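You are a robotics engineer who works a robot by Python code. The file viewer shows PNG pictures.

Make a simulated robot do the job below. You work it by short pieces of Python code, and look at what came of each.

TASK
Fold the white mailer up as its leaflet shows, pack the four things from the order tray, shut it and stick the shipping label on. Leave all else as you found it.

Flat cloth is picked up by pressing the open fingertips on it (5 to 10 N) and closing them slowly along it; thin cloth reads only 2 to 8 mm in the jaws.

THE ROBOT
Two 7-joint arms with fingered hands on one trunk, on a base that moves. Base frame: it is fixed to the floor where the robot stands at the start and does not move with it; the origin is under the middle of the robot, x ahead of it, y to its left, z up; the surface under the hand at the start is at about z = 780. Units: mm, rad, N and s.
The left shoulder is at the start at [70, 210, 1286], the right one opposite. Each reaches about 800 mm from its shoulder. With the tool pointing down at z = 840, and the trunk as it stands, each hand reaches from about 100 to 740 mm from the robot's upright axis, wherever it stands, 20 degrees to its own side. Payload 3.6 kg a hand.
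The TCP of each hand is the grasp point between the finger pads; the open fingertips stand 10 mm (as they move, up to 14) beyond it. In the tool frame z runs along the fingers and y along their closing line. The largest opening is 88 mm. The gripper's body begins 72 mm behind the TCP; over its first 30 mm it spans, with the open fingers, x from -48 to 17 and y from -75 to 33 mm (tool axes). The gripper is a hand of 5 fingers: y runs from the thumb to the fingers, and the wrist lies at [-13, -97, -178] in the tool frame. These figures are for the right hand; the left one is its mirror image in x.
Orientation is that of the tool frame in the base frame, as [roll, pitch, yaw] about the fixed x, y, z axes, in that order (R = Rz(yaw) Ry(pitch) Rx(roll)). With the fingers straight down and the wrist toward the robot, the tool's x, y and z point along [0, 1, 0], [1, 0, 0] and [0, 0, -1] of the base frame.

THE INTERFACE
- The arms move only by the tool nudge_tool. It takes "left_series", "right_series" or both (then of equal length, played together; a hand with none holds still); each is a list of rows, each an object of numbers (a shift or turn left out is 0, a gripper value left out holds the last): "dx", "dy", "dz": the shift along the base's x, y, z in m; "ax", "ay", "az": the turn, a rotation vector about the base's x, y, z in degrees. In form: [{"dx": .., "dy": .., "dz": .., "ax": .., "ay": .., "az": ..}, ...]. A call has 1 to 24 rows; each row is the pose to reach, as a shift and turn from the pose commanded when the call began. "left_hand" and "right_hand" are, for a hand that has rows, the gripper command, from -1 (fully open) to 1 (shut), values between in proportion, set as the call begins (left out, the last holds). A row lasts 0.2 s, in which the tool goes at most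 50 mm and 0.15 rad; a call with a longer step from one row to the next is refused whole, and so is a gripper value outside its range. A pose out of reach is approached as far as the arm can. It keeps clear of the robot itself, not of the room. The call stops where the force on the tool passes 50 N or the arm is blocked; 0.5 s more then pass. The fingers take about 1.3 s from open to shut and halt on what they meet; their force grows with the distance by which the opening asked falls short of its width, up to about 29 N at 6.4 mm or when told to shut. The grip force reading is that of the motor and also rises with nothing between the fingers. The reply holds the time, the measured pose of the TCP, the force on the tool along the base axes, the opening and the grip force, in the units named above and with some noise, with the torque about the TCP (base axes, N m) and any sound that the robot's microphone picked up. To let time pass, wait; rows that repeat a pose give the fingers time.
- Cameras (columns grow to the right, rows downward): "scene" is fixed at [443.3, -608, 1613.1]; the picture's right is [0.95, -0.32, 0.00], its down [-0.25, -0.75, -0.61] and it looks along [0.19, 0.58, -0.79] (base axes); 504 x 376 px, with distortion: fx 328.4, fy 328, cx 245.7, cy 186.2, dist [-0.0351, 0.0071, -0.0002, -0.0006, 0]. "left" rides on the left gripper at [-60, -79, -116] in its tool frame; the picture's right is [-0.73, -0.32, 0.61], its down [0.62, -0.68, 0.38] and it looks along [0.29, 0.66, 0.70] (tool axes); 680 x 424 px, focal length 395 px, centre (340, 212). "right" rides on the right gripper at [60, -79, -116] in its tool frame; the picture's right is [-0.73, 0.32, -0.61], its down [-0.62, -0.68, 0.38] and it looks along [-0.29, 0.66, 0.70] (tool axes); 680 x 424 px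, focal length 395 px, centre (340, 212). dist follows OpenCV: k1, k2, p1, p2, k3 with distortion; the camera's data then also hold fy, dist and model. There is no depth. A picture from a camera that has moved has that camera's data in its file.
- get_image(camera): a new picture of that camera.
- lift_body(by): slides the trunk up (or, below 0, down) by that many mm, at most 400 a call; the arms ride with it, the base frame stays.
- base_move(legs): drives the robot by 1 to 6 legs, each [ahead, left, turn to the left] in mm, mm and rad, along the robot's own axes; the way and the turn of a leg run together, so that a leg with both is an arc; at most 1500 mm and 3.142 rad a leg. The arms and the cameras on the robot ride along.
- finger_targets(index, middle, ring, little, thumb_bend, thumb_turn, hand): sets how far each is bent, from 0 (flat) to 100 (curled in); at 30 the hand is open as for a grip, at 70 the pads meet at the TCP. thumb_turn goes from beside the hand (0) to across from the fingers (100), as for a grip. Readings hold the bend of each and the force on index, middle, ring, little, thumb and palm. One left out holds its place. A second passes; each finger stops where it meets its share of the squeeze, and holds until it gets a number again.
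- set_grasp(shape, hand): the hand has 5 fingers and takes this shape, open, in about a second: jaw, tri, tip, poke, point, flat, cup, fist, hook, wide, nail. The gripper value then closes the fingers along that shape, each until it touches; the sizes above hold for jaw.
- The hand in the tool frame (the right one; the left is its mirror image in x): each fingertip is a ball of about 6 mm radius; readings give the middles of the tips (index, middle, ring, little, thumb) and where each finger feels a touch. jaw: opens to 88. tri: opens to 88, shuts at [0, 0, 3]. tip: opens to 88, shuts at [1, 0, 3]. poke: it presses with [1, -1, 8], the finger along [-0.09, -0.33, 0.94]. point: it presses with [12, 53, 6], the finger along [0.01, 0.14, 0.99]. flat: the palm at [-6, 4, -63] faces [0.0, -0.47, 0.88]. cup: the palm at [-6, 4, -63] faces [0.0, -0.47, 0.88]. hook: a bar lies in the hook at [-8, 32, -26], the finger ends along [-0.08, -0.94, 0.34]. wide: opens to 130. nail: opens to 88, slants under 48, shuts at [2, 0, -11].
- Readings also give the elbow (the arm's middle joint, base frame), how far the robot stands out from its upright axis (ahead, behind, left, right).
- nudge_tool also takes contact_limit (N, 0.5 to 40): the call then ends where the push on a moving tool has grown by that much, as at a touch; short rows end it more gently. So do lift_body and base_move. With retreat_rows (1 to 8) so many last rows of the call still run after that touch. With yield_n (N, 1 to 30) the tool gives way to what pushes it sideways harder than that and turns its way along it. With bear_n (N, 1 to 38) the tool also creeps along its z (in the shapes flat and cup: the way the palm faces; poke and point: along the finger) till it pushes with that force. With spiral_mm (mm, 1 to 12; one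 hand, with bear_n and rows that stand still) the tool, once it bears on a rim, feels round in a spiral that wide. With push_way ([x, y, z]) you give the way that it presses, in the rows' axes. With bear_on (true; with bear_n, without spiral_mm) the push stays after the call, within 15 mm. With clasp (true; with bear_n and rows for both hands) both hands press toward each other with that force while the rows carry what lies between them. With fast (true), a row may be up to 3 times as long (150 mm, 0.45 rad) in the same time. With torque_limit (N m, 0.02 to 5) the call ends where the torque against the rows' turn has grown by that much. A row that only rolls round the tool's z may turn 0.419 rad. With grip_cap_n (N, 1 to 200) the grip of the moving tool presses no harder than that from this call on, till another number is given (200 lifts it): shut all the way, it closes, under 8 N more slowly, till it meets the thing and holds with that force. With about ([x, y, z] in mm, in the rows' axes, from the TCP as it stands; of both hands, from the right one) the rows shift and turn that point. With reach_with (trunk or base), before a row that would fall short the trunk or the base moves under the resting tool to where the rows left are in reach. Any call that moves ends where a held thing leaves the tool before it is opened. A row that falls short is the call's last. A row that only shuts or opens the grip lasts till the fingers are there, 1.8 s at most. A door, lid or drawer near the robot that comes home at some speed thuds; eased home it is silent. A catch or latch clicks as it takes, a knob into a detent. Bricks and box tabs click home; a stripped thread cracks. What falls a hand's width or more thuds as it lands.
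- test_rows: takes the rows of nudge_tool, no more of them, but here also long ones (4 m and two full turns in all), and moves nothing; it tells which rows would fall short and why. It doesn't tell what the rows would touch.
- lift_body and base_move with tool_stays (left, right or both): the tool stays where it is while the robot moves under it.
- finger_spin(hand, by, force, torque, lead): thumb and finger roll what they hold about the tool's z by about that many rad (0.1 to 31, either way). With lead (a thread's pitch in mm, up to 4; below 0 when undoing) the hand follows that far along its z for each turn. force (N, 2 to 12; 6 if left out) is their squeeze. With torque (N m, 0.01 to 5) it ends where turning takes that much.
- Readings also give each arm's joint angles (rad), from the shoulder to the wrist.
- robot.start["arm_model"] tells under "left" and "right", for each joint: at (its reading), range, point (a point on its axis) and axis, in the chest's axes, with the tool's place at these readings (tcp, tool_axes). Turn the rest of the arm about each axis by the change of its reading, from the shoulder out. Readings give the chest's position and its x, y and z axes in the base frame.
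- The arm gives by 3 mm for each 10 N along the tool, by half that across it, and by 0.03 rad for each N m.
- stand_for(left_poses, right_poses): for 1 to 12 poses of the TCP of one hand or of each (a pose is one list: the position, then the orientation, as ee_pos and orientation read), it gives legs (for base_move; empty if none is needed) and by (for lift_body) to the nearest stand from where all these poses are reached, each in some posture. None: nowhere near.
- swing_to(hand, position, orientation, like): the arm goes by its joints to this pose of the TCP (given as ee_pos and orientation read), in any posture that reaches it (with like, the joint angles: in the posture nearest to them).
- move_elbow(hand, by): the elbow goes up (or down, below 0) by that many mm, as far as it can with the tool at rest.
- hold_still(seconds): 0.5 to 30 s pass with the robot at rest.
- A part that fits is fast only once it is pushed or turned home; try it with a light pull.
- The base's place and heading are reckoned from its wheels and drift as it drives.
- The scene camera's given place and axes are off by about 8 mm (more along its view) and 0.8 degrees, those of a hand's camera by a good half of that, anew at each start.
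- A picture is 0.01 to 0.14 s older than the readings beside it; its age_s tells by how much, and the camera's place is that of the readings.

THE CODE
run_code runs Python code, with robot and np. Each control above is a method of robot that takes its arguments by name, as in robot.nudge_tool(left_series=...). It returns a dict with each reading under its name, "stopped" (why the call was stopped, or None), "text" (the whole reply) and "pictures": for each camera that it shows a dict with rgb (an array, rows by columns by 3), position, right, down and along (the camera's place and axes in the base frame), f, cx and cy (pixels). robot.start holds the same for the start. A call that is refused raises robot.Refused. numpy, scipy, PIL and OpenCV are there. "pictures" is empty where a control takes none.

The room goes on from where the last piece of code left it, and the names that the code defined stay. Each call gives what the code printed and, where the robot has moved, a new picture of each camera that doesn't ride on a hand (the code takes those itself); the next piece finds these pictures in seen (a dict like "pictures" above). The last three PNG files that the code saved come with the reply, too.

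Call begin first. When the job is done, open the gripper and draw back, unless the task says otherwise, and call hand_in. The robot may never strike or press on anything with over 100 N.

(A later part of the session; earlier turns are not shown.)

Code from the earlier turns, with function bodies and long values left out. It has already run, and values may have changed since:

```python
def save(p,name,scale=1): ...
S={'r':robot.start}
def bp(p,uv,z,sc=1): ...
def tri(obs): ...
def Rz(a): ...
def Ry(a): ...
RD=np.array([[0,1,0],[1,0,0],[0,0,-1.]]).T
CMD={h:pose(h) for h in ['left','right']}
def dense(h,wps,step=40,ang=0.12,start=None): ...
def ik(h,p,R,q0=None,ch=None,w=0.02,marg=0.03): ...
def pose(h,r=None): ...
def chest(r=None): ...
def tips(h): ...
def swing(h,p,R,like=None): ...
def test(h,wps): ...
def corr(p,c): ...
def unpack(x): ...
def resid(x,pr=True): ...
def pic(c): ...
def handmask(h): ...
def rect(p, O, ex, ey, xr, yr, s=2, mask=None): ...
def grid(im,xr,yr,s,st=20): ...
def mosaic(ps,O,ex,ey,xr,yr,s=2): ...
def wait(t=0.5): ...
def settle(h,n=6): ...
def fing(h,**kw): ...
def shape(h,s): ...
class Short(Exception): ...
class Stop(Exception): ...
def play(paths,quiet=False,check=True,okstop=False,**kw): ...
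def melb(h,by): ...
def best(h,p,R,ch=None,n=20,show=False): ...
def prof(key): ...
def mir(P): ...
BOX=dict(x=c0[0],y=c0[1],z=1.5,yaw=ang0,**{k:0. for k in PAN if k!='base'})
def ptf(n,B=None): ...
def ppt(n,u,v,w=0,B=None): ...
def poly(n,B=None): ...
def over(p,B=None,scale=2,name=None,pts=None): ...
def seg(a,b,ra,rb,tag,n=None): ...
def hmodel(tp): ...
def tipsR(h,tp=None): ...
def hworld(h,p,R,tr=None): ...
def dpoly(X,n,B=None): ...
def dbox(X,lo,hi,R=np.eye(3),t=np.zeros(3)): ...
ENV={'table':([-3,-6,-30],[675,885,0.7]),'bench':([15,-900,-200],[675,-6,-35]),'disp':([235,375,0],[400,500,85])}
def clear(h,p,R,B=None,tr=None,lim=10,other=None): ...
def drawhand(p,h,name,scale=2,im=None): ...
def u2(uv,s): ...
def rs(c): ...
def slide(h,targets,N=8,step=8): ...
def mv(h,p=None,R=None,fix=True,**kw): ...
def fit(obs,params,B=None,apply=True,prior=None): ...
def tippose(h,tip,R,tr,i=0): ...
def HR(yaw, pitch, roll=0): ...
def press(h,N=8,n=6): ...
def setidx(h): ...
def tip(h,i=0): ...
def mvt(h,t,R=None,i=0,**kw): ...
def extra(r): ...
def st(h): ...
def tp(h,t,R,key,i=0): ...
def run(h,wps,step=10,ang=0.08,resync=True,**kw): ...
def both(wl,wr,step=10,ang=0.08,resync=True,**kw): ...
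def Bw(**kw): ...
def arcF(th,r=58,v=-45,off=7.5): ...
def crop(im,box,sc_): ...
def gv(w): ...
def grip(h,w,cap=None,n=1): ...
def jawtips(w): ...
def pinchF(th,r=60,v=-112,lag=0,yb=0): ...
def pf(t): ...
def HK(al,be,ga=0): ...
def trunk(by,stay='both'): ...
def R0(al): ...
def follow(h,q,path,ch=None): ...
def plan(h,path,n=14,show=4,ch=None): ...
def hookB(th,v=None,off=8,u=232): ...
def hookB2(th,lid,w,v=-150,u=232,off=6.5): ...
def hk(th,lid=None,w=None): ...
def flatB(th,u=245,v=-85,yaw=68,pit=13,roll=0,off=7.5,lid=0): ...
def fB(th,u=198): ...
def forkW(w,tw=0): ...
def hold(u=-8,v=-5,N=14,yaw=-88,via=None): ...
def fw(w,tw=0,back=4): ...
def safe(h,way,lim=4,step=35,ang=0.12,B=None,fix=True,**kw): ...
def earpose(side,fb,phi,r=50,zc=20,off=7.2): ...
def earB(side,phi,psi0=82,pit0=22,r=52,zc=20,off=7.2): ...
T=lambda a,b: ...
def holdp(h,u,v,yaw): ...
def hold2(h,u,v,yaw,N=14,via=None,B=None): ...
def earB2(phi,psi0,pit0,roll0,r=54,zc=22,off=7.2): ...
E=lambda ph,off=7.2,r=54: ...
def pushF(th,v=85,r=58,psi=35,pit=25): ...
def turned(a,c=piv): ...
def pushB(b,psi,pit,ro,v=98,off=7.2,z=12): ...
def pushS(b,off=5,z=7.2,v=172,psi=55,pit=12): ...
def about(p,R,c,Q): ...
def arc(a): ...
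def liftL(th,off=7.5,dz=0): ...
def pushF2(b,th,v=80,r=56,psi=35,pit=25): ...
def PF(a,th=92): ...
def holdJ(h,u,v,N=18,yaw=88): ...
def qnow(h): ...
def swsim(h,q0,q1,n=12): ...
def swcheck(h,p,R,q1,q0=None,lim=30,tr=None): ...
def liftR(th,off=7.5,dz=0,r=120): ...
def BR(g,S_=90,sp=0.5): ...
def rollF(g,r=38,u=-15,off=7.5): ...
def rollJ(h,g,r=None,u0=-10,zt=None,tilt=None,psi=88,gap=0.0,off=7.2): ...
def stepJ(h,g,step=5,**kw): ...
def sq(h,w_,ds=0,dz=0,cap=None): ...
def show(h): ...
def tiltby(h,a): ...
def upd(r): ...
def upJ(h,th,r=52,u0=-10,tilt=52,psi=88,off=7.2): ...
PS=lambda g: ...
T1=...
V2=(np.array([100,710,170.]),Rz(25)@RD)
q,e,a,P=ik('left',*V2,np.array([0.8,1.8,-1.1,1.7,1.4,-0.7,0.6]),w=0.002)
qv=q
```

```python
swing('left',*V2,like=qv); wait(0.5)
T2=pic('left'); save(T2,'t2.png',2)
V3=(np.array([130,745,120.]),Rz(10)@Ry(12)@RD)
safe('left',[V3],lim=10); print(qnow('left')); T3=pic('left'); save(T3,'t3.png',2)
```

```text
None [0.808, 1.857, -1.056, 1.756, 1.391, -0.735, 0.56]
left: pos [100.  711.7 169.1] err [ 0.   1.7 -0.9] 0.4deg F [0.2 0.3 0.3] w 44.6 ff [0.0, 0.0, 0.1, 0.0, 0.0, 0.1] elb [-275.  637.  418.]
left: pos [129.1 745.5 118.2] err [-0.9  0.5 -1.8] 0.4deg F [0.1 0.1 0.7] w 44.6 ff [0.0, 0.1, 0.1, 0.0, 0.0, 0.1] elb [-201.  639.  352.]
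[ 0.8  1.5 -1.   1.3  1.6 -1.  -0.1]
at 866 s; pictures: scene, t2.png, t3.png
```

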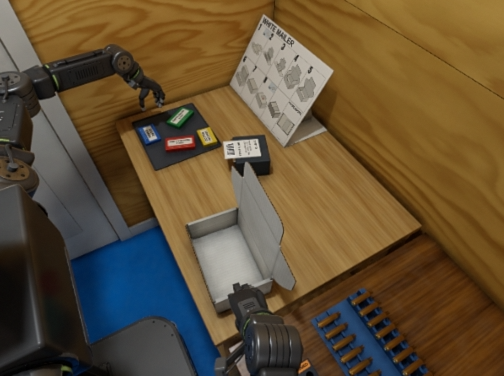

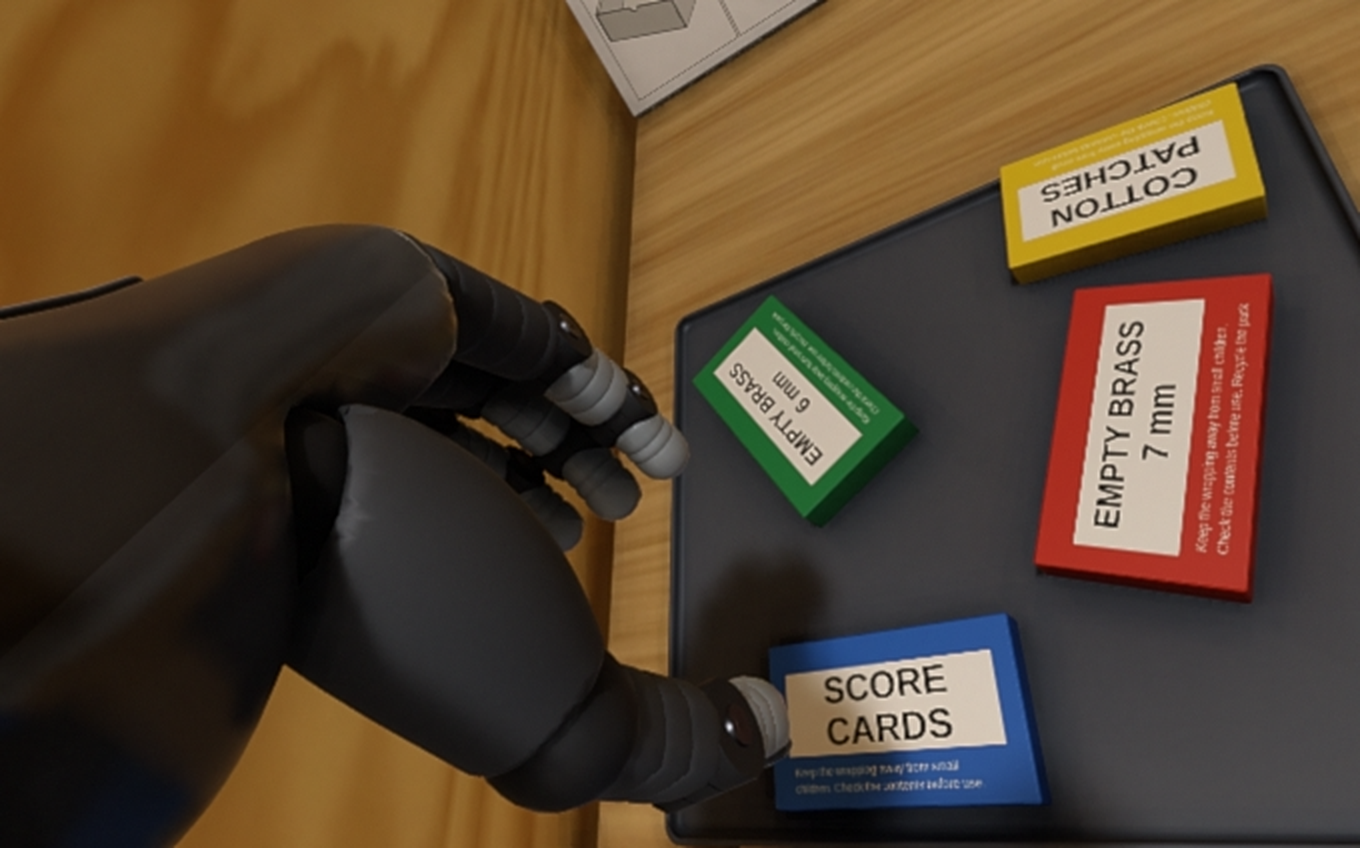

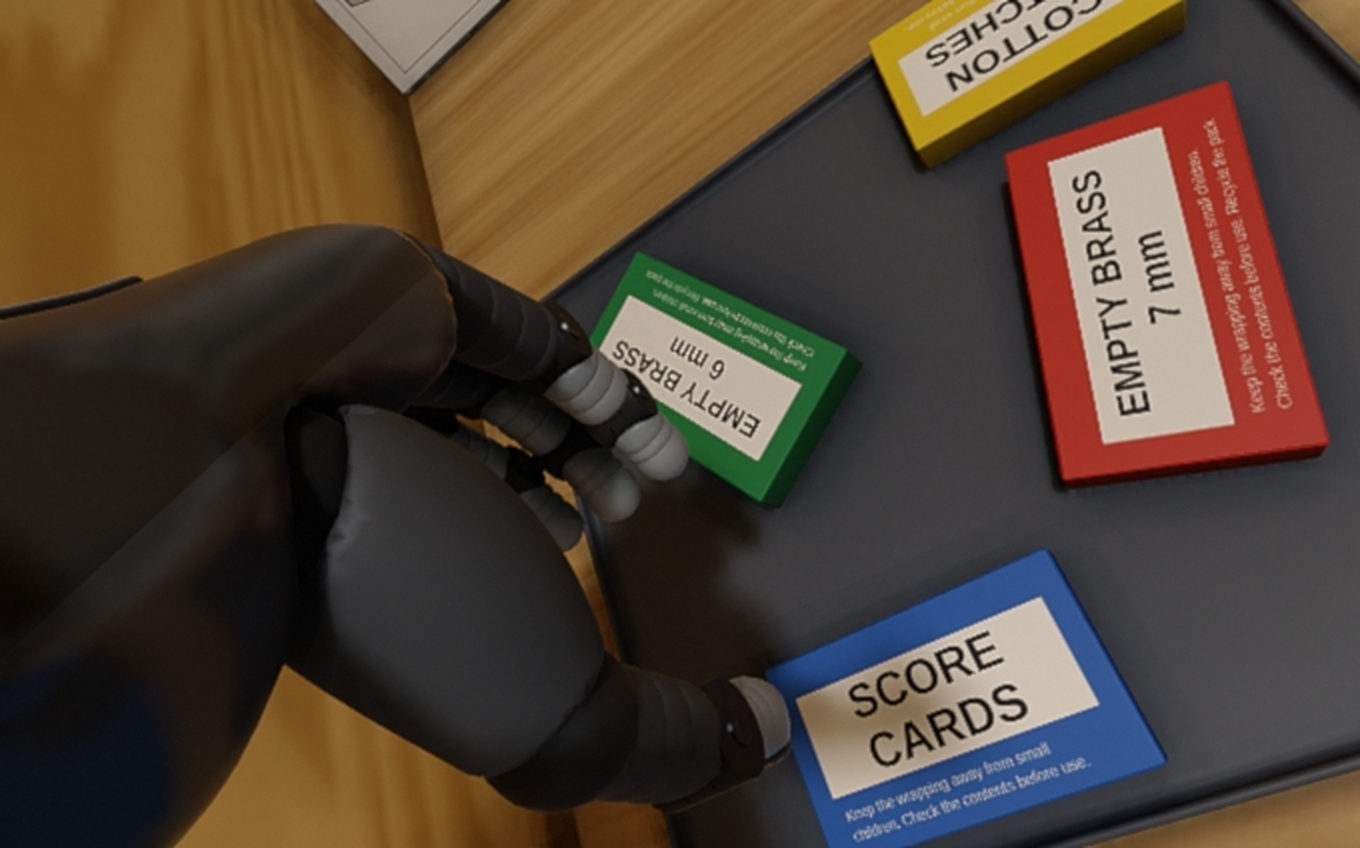

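```python
OB=dict(red=[[(T1,(815,195)),(T2,(1074,290)),(T3,(1005,156))],[(T1,(960,202)),(T2,(1271,274)),(T3,(1227,81))],[(T1,(866,486)),(T2,(1251,595)),(T3,(1329,443))],[(T1,(725,441)),(T2,(1035,565)),(T3,(1062,481))]],
 yel=[[(T1,(792,58)),(T2,(1001,166)),(T3,(870,43))],[(T1,(993,2)),(T2,(1235,83))],[(T1,(981,121)),(T2,(1264,192))],[(T1,(776,166)),(T2,(1009,268)),(T3,(918,152))]],
 grn=[[(T1,(585,164)),(T2,(771,296)),(T3,(638,252))],[(T1,(667,300)),(T2,(905,416)),(T3,(848,349))],[(T2,(805,519)),(T3,(762,502))],[(T1,(508,243)),(T2,(693,381))]],
 blu=[[(T1,(700,484)),(T2,(1005,613)),(T3,(1045,549))],[(T1,(690,636)),(T2,(1042,803)),(T3,(1166,763))],[(T2,(776,808))],[(T2,(769,648)),(T3,(767,670))]])
IT={}
for nm,L in OB.items():
    zs=[]
    for ob in L:
        if len(ob)>1:
            X,e=tri([(p,u2(u,2)) for p,u in ob]); zs.append(X[2]); print(nm,X,e)
    z=np.median(zs); C=np.array([np.mean([bp(p,u,z,2) for p,u in ob],0) for ob in L]); c=C.mean(0)
    e1=(C[1]-C[0]+C[2]-C[3])/2; e2=(C[3]-C[0]+C[2]-C[1])/2
    lo,sh=(e1,e2) if np.linalg.norm(e1)>np.linalg.norm(e2) else (e2,e1)
    ang=(np.degrees(np.arctan2(lo[1],lo[0]))+90)%180-90
    IT[nm]=dict(c=c,L=np.linalg.norm(lo),W=np.linalg.norm(sh),ang=ang,z=z); print(nm,c.round(1),'L',round(IT[nm]['L'],1),'W',round(IT[nm]['W'],1),'ang',round(ang,1))
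print('bottoms',tri([(T1,u2((682,311),2)),(T2,u2((919,429),2)),(T3,u2((861,364),2))]),tri([(T1,u2((991,145),2)),(T2,u2((1266,216),2))]),tri([(T1,u2((793,182),2)),(T2,u2((1021,284),2)),(T3,u2((928,168),2))]))
print('rim',tri([(T1,u2((515,178),2)),(T2,u2((682,320),2))]), bp(T1,(1078,700),6,2),bp(T2,(1275,67),6,2),bp(T2,(672,838),6,2))
print('wall',bp(T2,(637,117),1,2),bp(T2,(600,800),1,2))
```

```text
red [228.6 650.   21. ] [0.4, 0.3, 0.4]
red [210.4 597.6  20.8] [0.5, 0.6, 0.3]
red [117.1 629.9  17.9] [0.4, 1.0, 0.7]
red [135.6 682.8  19.8] [1.1, 1.0, 0.4]
red [172.9 640.1  20.3] L 99.3 W 56.0 ang -19.0
yel [298.3 663.2  19.1] [0.5, 0.6, 0.9]
yel [287.1 584.7  21. ] [0.1, 0.1]
yel [239.7 590.2  21. ] [0.1, 0.1]
yel [250.1 669.3  17.3] [0.1, 0.3, 0.4]
yel [268.5 626.7  20.1] L 78.9 W 48.8 ang 83.8
grn [283.1 771.7  19.9] [0.0, 0.1, 0.1]
grn [202.  717.8  16.7] [0.4, 0.3, 0.3]
grn [170.2 763.6  18.4] [0.2, 0.2]
grn [251.9 816.5  20.8] [0.5, 0.5]
grn [226.9 767.6  19.1] L 99.8 W 55.5 ang 33.5
blu [122.3 695.6  15.2] [0.1, 0.1, 0.1]
blu [ 67.2 695.7  14.2] [0.6, 0.6, 0.1]
blu [122.  781.9  19.9] [0.4, 0.4]
blu [ 95.  740.2  15.2] L 89.4 W 55.3 ang 89.7
bottoms (array([201.4, 717.8,   4.9]), [0.4, 0.4, 0.5]) (array([240.6, 590.4,   6.1]), [0.2, 0.2]) (array([251.8, 668.9,   3. ]), [0.2, 0.1, 0.2])
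rim (array([299.4, 830.5,  11.3]), [0.3, 0.3]) [ 57.2 574.    6. ] [299.8 570.4   6. ] [ 58.4 838.7   6. ]
wall [497.2 877.9   1. ] [ 73.4 882.2   1. ]
at 866 s; pictures: none, as the robot has not moved
```

```python
ENV['wall']=([-900,880,-700],[700,1000,1000]); ENV['tray']=([57,572,0],[301,838,4]); ENV['leaflet']=([490,500,0],[680,880,230])
ENV['rimF']=([55,572,0],[63,838,10]); ENV['rimB']=([296,572,0],[304,838,10]); ENV['rimR']=([55,568,0],[304,577,10]); ENV['rimL']=([55,830,0],[304,840,10])
def setit(nm):
    d=IT[nm]; ENV[nm]=([-d['L']/2,-d['W']/2,d.get('z0',4)],[d['L']/2,d['W']/2,d['z']],Rz(d['ang']),np.r_[d['c'][:2],0])
for nm in IT: setit(nm)
def gpose(nm,hd,z=15.5,dx=4):
    R=Rz(hd)@RD; c=IT[nm]['c']; return np.array([c[0],c[1],z])-R[:,0]*dx,R
def bpose(u,v,z,dx=4,hd=-90):
    R=Rz(BOX['yaw']+hd)@RD; p=ppt('base',u,v); p[2]=z; return p-R[:,0]*dx,R
print(tipsR('left').round(1))
g=gpose('red',71); print(clear('left',*g,tr=jawtips(76),lim=12))
for v in (-42,42): print(clear('left',*bpose(8,v,15),tr=jawtips(70),lim=25))
path=[(g[0]+[0,0,100],g[1]),g,(g[0]+[0,0,120],g[1]),(np.array([120,480,140.]),Rz(-10)@RD),(np.array([110,330,140.]),Rz(-70)@RD),bpose(8,-42,135),bpose(8,-42,15)]
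m,Q=follow('left',qnow('left'),dense('left',path,60,0.3)); print(m); print(np.round(Q[::3],1))
CMD['left']=pose('left'); test('left',path)
```

```text
[[  4.6  27.9   4.3]
 [ -8.7  28.5   3.4]
 [-24.3  27.8  -0.1]
 [-35.2  30.9 -10.2]
 [ -0.2 -29.5   3. ]]
{'table': ('middleT', 5.1), 'tray': ('middleT', 2.3), 'red': ('indexT', 9.0)}
{'base': ('middleT', 3.0), 'lid': ('wrist', 12.8), 'tuck': ('wrist', 19.1), 'eBR': ('middle1', 9.3), 'eFR': ('index1', 18.4), 'SR': ('middle1', 11.8), 'PR': ('middle1', 22.9), 'IR': ('middle1', 6.3), 'table': ('middleT', 4.6)}
{'base': ('middleT', 3.0), 'lid': ('wrist', 21.8), 'eBL': ('thumb2', 15.7), 'eFL': ('thumb2', 16.1), 'wL': ('wrist', 11.7), 'SL': ('thumb2', 17.6), 'PL': ('thumb1', 21.3), 'IL': ('thumb2', 12.1), 'table': ('middleT', 4.6)}
0.03000000000000025
[[ 0.8  1.6 -1.   1.5  1.4 -1.   0.4]
 [ 1.7  1.3 -2.   1.7  0.9 -1.4  1.8]
 [ 1.7  1.3 -2.   1.7  0.9 -1.3  1.8]
 [ 2.   1.5 -2.2  2.   0.9 -1.2  1.4]
 [ 2.   1.6 -2.2  2.2  1.1 -0.9  0.5]
 [ 2.   1.4 -2.2  2.2  1.7 -0.7 -0.3]
 [ 1.8  0.9 -2.   2.   1.9 -0.7 -0.5]
 [ 1.6  0.5 -2.   1.8  1.9 -0.6 -0.7]]
every row is in reach
at 866 s; pictures: scene
```

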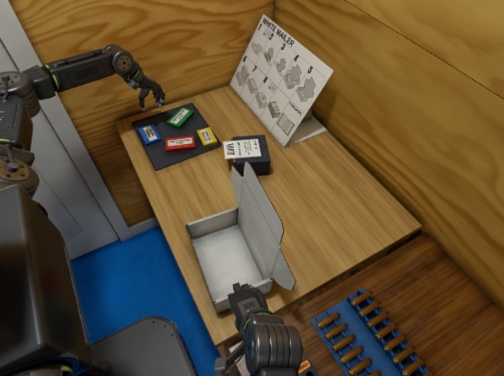

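```python
grip('left',76,n=2)
g=gpose('red',71,z=16.5)
safe('left',[(g[0]+[0,0,90],g[1]),(g[0]+[0,0,32],g[1])],lim=5); print(qnow('left'))
a=pic('left'); d=IT['red']; 
def corners(nm):
    d=IT[nm]; return np.array([np.r_[d['c'][:2],0]+Rz(d['ang'])@np.array([sx*d['L']/2,sy*d['W']/2,d['z']]) for sx,sy in ((1,1),(1,-1),(-1,-1),(-1,1))])
over(a,name='l0.png',pts=corners('red'))
mv('left',*g,step=4,contact_limit=3); print(tips('left'))
a=pic('left'); over(a,name='l.png',pts=corners('red'))
```

```text
grip left 76.0 0.0 [0.0, 0.0, 0.0, 0.0, 0.1, 0.0] F [-0.9 -1.  -0.2] 
left: pos [178.4 637.9  46.8] err [ 1.7 -0.9 -1.7] 0.3deg F [ 0.3 -0.8  0.5] w 76.1 ff [0.0, 0.1, 0.1, 0.0, 0.0, 0.0] elb [-126.  620.  341.]
[ 1.4  1.3 -1.8  1.6  0.8 -1.3  1.8]
left: pos [175.4 639.1  17.7] err [-1.4  0.4  1.2] 0.5deg F [ 0.1 -0.2  0.2] w 76.1 ff [0.0, 0.1, 0.0, 0.0, 0.0, 0.1] elb [-122.  616.  332.]
[[194.4 679.3  13.7]
 [182.1 683.1  15.5]
 [167.7 688.1  18. ]
 [155.6 692.   32. ]
 [161.1 597.2  15.4]]
at 874 s; pictures: scene, l0.png, l.png
```

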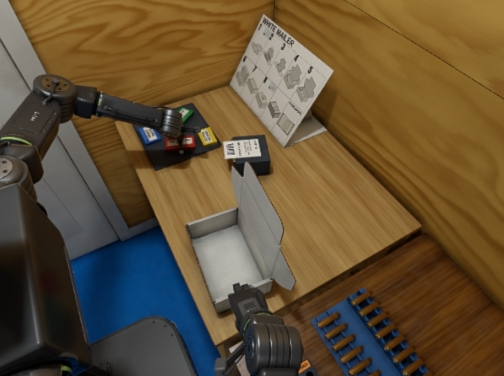

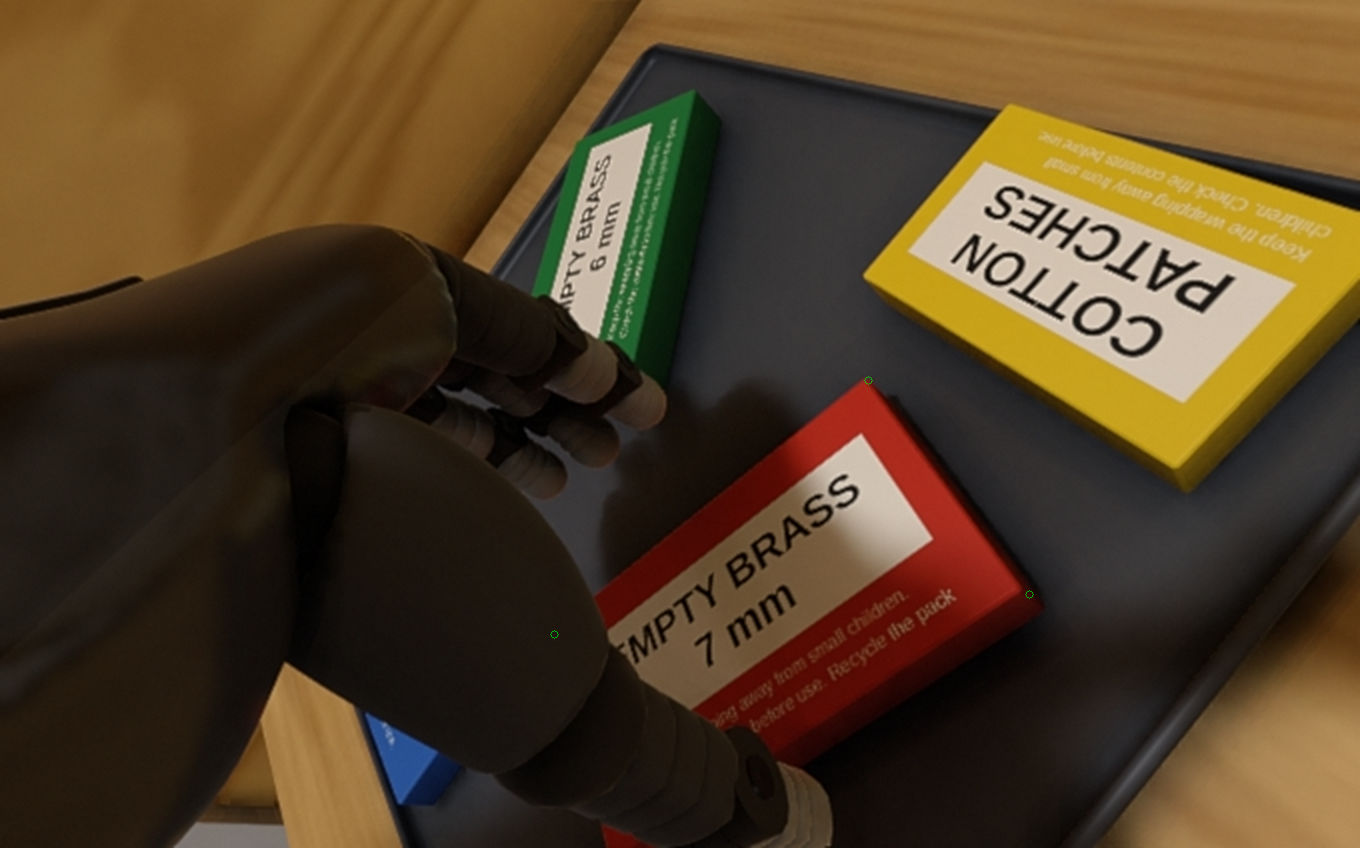

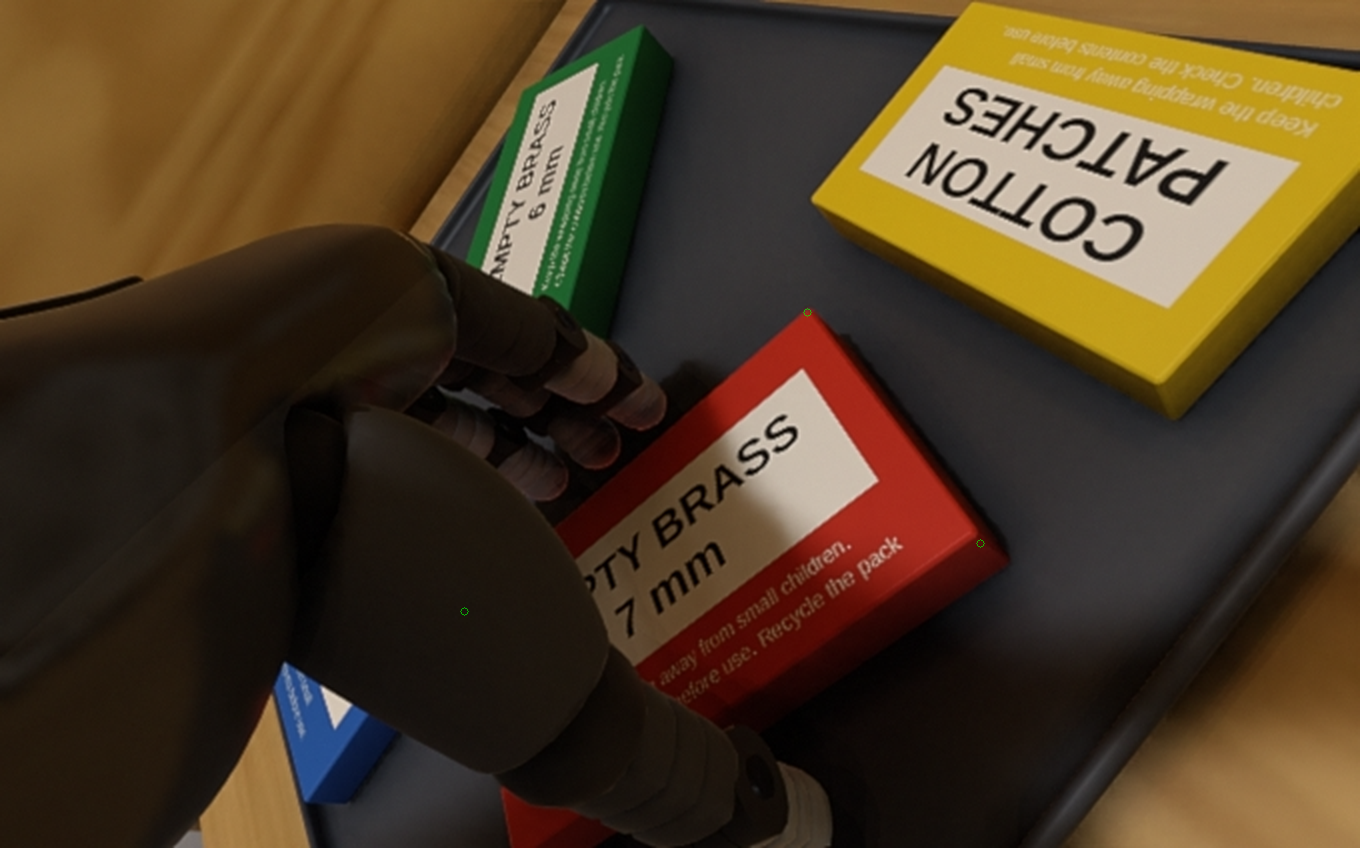

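```python
p,R=pose('left'); run('left',[(p+[0,0,-3],R)],step=2,contact_limit=3,okstop=True); print(tips('left')[:,2])
grip('left',0,cap=14,n=1); wait(0.5); print(tips('left').round(), S['r']['left_finger forces'])
p,R=pose('left'); GP=(p,R); run('left',[(p+[0,0,30],R)],step=6); r=wait(1); st('left')
a=pic('left'); save(a,'l.png',2)
```

```text
left: pos [175.6 639.6  16.6] err [0.3 0.5 1.9] 0.5deg F [0.8 0.2 0.4] w 76.1 ff [0.0, 0.0, 0.0, 0.1, 0.0, 0.0] elb [-121.  611.  332.]
[12.4 14.3 16.8 30.8 14.4]
   grip left 54.7 12.8 [0.5, 0.0, 0.0, 0.0, 0.7, 0.1] F [-0.1 -0.8  0.1] 
[[191. 669.  12.]
 [176. 674.  13.]
 [164. 677.  16.]
 [151. 678.  26.]
 [167. 610.  14.]] [7.6, 4.2, 1.4, 0.0, 12.8, 0.0]
left: pos [177.3 639.5  45.4] err [ 1.6 -0.3 -1.2] 0.0deg F [-0.8  0.3 -0.9] w 49.9 ff [7.7, 4.1, 1.4, 0.1, 13.3, 0.0] elb [-127.  618.  339.]
   tips [191.9 667.   41.7] ff [7.5, 4.1, 1.9, 0.1, 13.5, 0.1] touch [[-5.3, 28.6, 3.6], [8.7, 28.0, 2.4], [22.9, 28.3, -0.3], None, [-0.3, -28.6, 2.9]] mean [ 0.2 -0.4 -0.9]
at 880 s; pictures: scene, l.png
```

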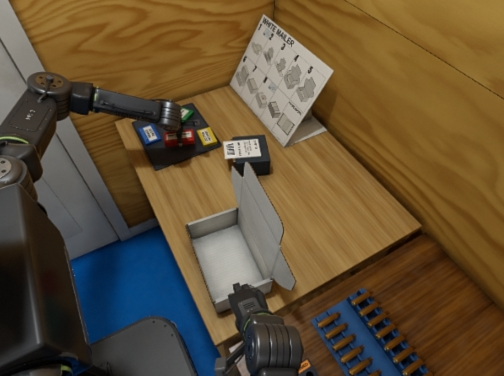

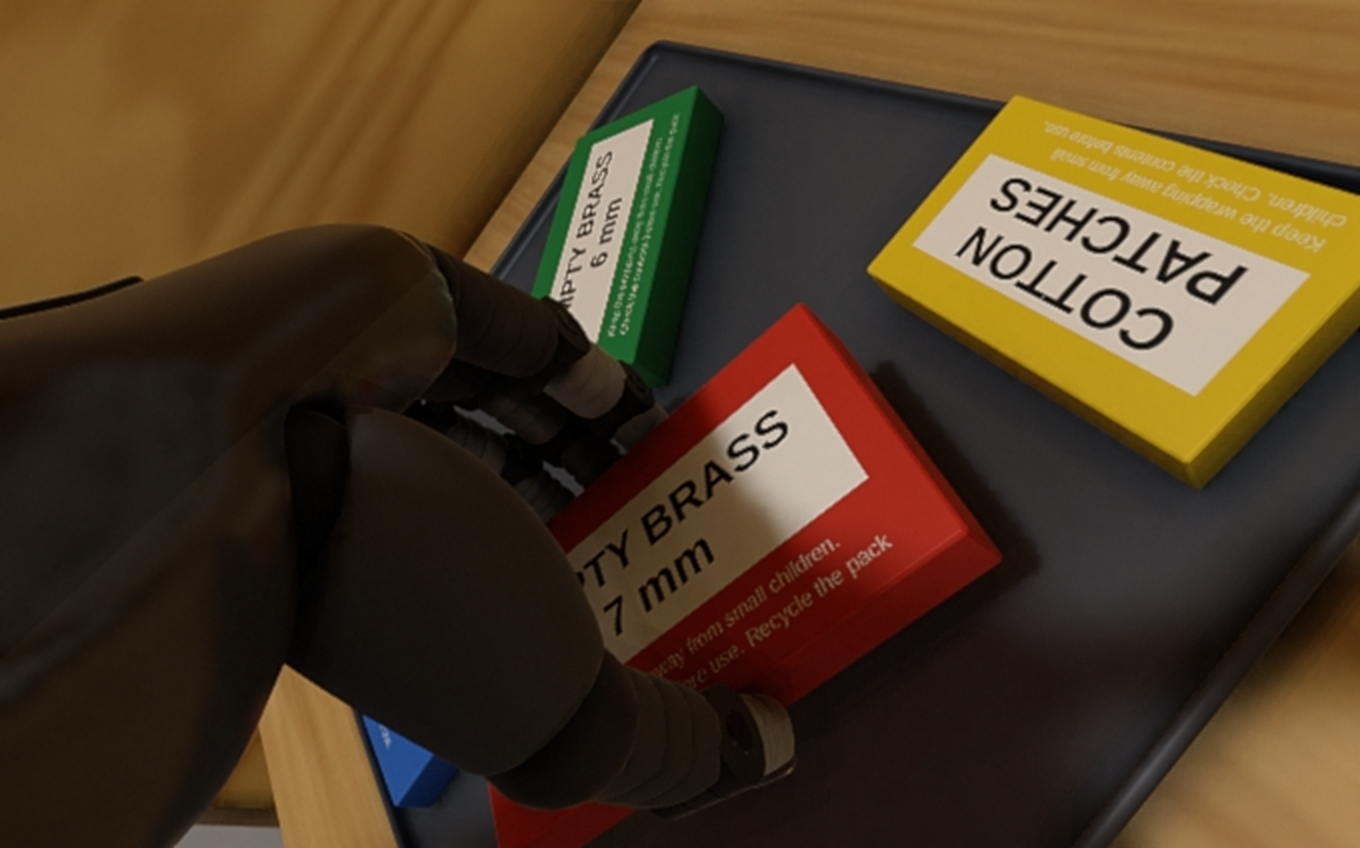

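```python
del ENV['red']
def carry(u,v,hd0,mid=None):
    p,R=pose('left')
    way=[(np.r_[p[:2],110],R)]+(mid or [])+[(np.array([115,500,130.]),Rz((hd0-97)/2*0.9)@RD),bpose(-12,170,130,hd=-75),bpose(-12,90,130),bpose(u,v,125)]
    safe('left',way,lim=6,step=30,ang=0.11)
carry(8,-38,71)
a=pic('left'); over(a,name='l0.png'); st('left')
safe('left',[bpose(8,-38,30)],lim=3,step=15)
mv('left',*bpose(8,-38,11),step=3,contact_limit=2.5,okstop=True); wait(0.5); st('left')
a=pic('left'); over(a,name='l.png')
```

```text
left: pos [114.8 126.4 123.4] err [-0.9  1.  -1.6] 0.6deg F [-0.5 -0.5 -0.6] w 48.9 ff [7.4, 3.6, 1.8, 0.0, 12.8, 0.0] elb [ 19. 491. 322.]
   tips [106.   96.5 119.8] ff [7.4, 3.6, 1.8, 0.0, 12.8, 0.0] touch [[-5.3, 28.3, 4.2], [9.4, 28.2, 2.8], [22.8, 27.2, -0.6], None, [-0.4, -28.0, 1.5]] mean 
left: pos [116.4 124.9  29.7] err [0. 0. 0.] 0.0deg F [-0.4  0.9 -0.5] w 48.9 ff [7.4, 3.5, 1.7, 0.0, 12.9, 0.0] elb [ 14. 475. 279.]
  >> stopped in row 7 (left hand): the force on the tool changed by as much as was asked; the commanded pose now lies on the row's line, as far along as the tool got
STOPPED: stopped in row 7 (left hand): the force on the tool changed by as much as was asked; the commanded pose now lies on the row's line, as far along as the tool got
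left: pos [114.6 125.5  15.7] err [0. 0. 0.] 0.0deg F [0.1 0.6 0. ] w 48.9 ff [7.5, 3.8, 1.7, 0.1, 13.0, 0.0] elb [ 11. 474. 270.]
   tips [106.1  95.6  12.2] ff [7.5, 3.8, 1.7, 0.0, 13.0, 0.0] touch [[-4.9, 28.3, 3.9], [8.9, 27.8, 3.8], [22.1, 27.0, -0.2], None, [-2.0, -28.4, 1.8]] mean [ 0.   0.1 -0.1]
at 895 s; pictures: scene, l0.png, l.png
```

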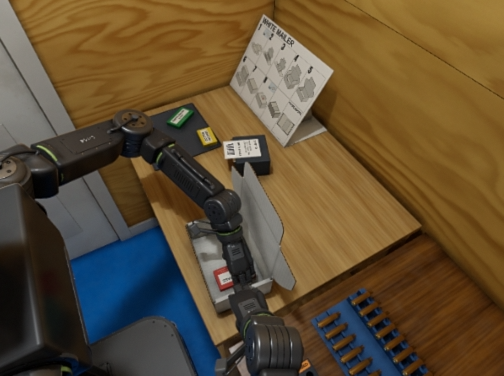

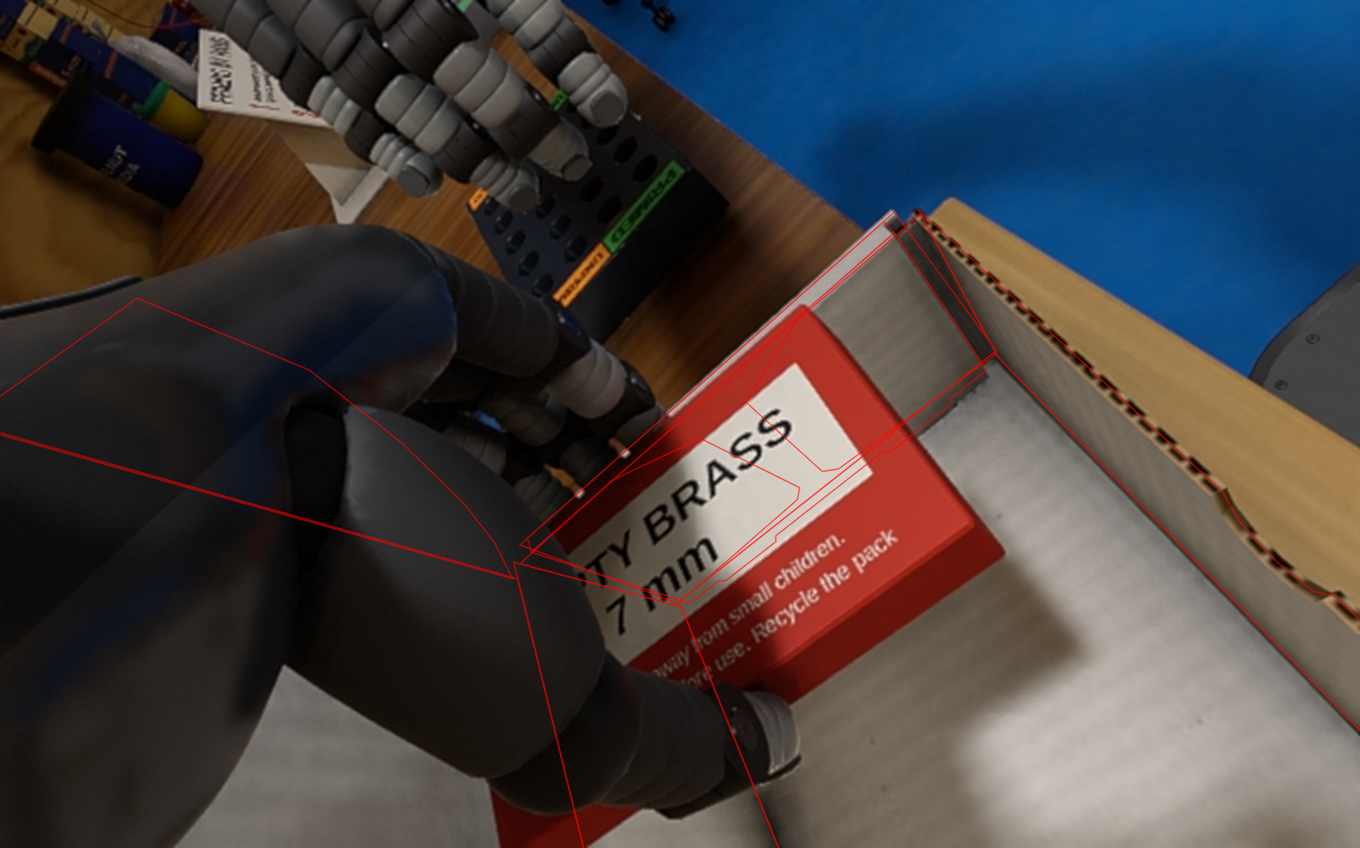

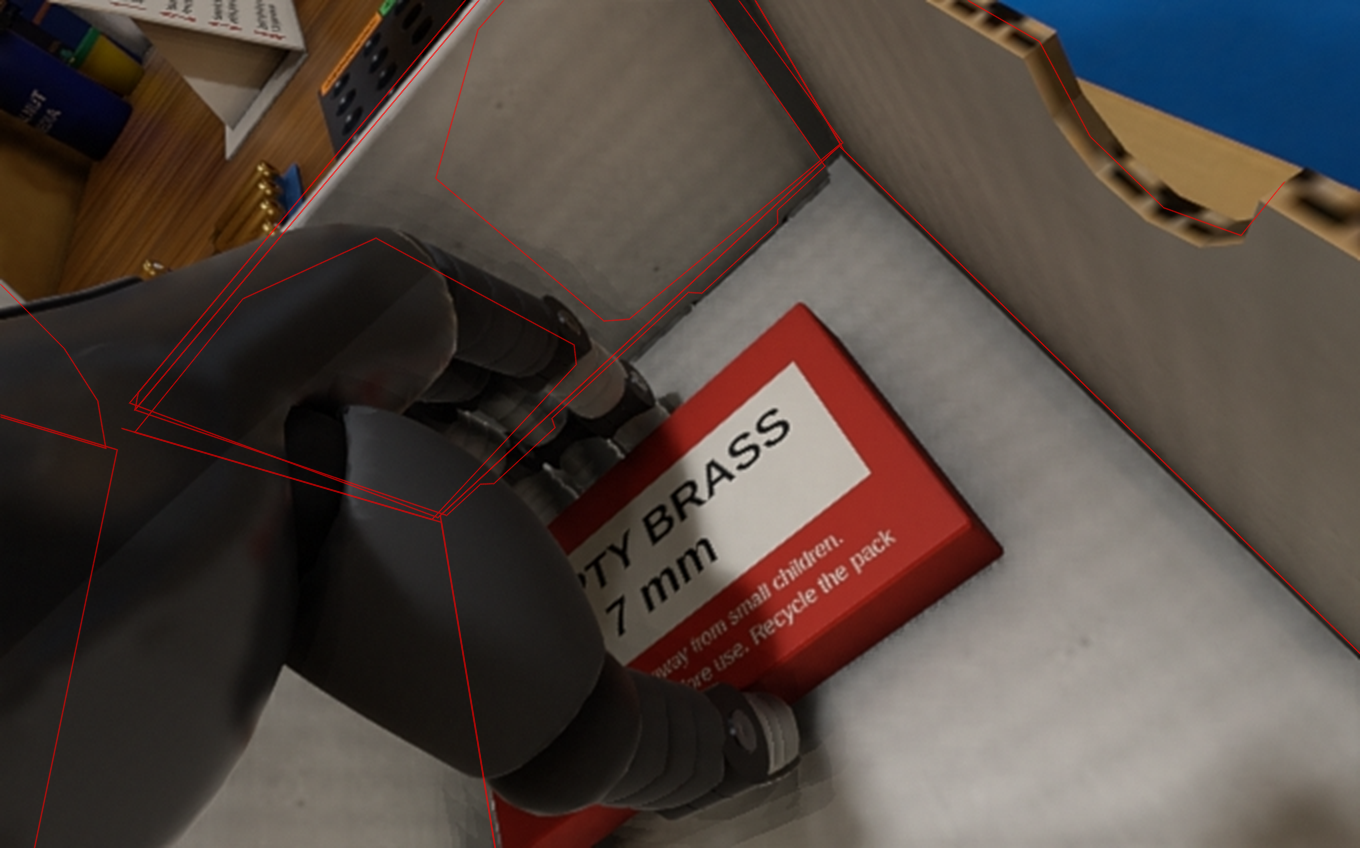

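```python
def release(w=68):
    grip('left',w,n=3); p,R=pose('left')
    run('left',[(p+[0,0,25],R)],step=6); run('left',[(np.r_[p[:2],125],R)],step=25)
release(68)
IT['red'].update(c=ppt('base',8,-38),ang=BOX['yaw'],z=18.7,z0=2.7); setit('red')
a=pic('left'); over(a,name='l0.png',pts=corners('red'))
safe('left',[bpose(-12,90,130),bpose(-12,170,130,hd=-75),(np.array([115,500,130.]),Rz(-15)@RD),(np.array([170,680,100.]),Rz(25)@RD)],lim=6,fix=False)
shape('left','wide')
WT={}
for v in (-0.5,-0.78):
    upd(robot.nudge_tool(left_series=[{}]*3,left_hand=v)); wait(0.5); WT[v]=tipsR('left'); print(v,S['r']['left_grip_width'],WT[v].round(1).tolist())
print(qnow('left'))
```

```text
grip left 69.0 0.1 [0.0, 0.0, 0.0, 0.1, 0.0, 0.0] F [ 0.1  1.6 -0.1] 
left: pos [113.8 125.4  39. ] err [-0.9  0.1 -1.7] 0.0deg F [ 0.3 -0.7  1. ] w 69.0 ff [0.0, 0.0, 0.0, 0.0, 0.1, 0.1] elb [ 16. 480. 281.]
left: pos [115.2 125.2 127.9] err [ 0.5 -0.2  2.9] 0.0deg F [ 0.1 -0.1  0.5] w 69.0 ff [0.1, 0.0, 0.1, 0.0, 0.0, 0.0] elb [ 21. 489. 323.]
left: pos [171.1 681.3  95.9] err [ 1.1  1.3 -4.1] 0.5deg F [-0.4 -0.6 -1. ] w 69.0 ff [0.1, 0.0, 0.0, 0.1, 0.0, 0.0] elb [-206.  640.  359.]
-0.5 96.3 [[4.4, 55.4, -0.9], [-8.9, 55.3, 1.1], [-23.2, 56.0, -3.0], [-36.6, 53.5, -18.9], [0.2, -55.7, -0.4]]
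-0.78 117.8 [[4.5, 63.4, -5.7], [-8.5, 64.2, -4.8], [-22.9, 65.3, -9.2], [-37.3, 60.6, -26.0], [-0.3, -63.6, -7.0]]
[ 1.2  1.5 -1.4  1.6  1.1 -0.8  0.8]
at 911 s; pictures: scene, l0.png
```

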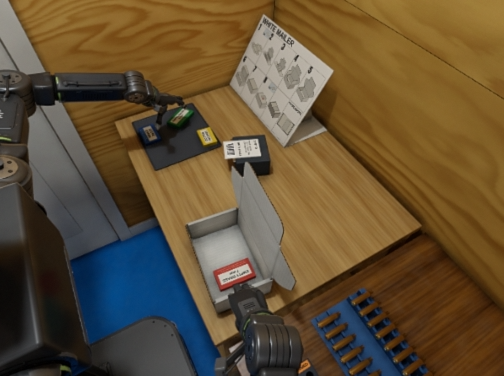

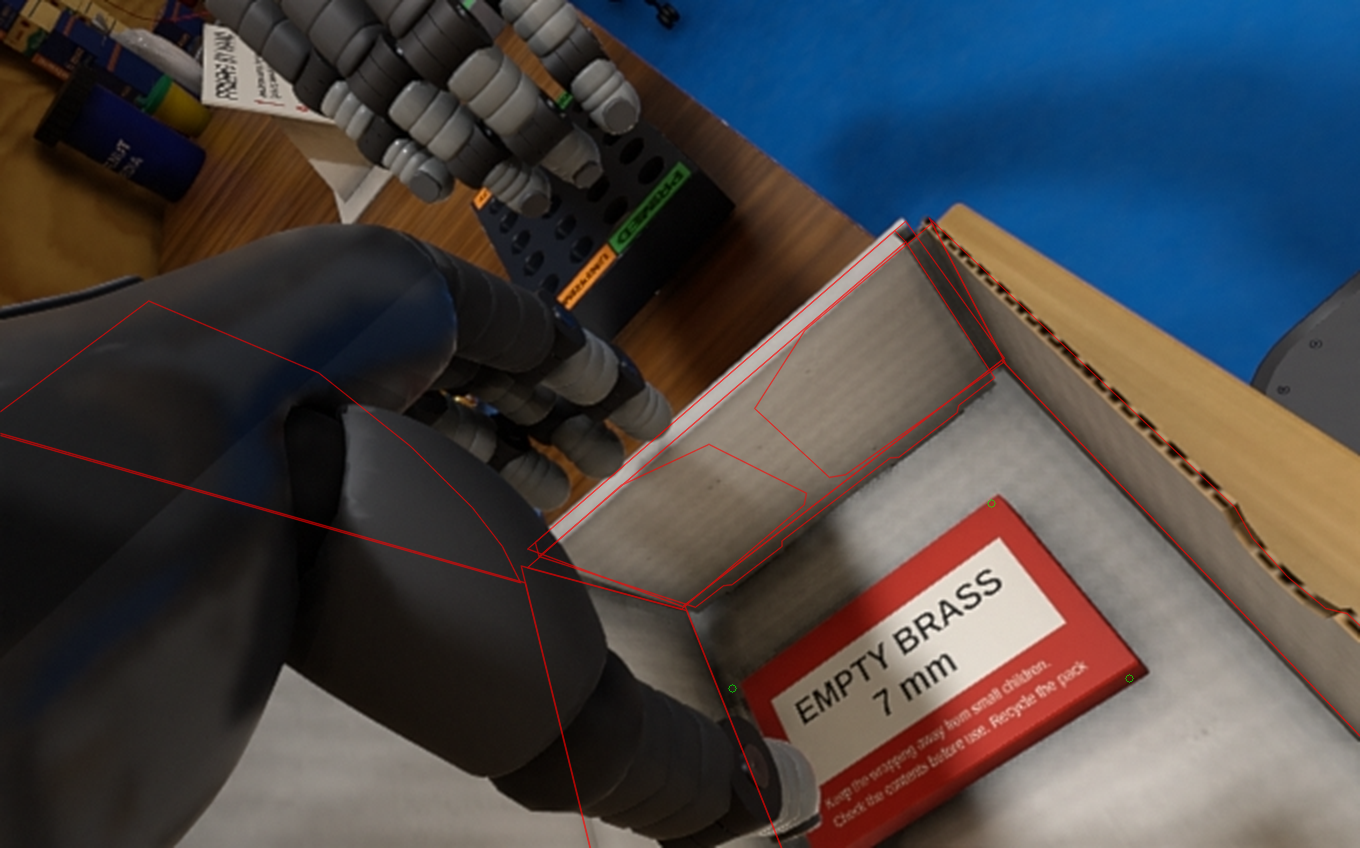

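```python
g=gpose('grn',33.5,z=12.5,dx=5); print(clear('left',*g,lim=14),clear('left',*g,tr=WT[-0.5],lim=10))
safe('left',[(g[0]+[0,0,60],g[1]),(g[0]+[0,0,22],g[1])],lim=5); print(qnow('left'))
a=pic('left'); over(a,name='l0.png',pts=corners('grn'))
mv('left',*g,step=4,contact_limit=3); print(tips('left'))
a=pic('left'); over(a,name='l.png',pts=corners('grn'))
```

```text
{'table': ('middleT', 9.9), 'tray': ('middleT', 7.1), 'rimB': ('indexT', 7.5), 'rimL': ('ringT', 10.2), 'grn': ('index2', 6.8)} {'table': ('middleT', 4.0), 'tray': ('middleT', 1.2), 'grn': ('thumb2', -2.1)}
left: pos [230.5 763.1  35.5] err [ 0.9 -0.3  1. ] 0.2deg F [ 0.2 -0.   0.3] w 117.8 ff [0.0, 0.0, 0.0, 0.0, 0.0, 0.0] elb [-116.  608.  307.]
[ 1.1  1.2 -1.4  0.9  1.3 -0.6  0.4]
left: pos [230.3 762.4  11.2] err [ 0.7 -1.1 -1.3] 0.3deg F [ 0.2 -0.1 -0.8] w 117.8 ff [0.1, 0.0, 0.0, 0.0, 0.0, 0.1] elb [-104.  600.  295.]
[[285.5 793.9  16.8]
 [278.9 805.1  15.9]
 [271.9 817.7  20.3]
 [260.  827.1  37.1]
 [177.3 727.2  18.3]]
at 916 s; pictures: scene, l0.png, l.png
```

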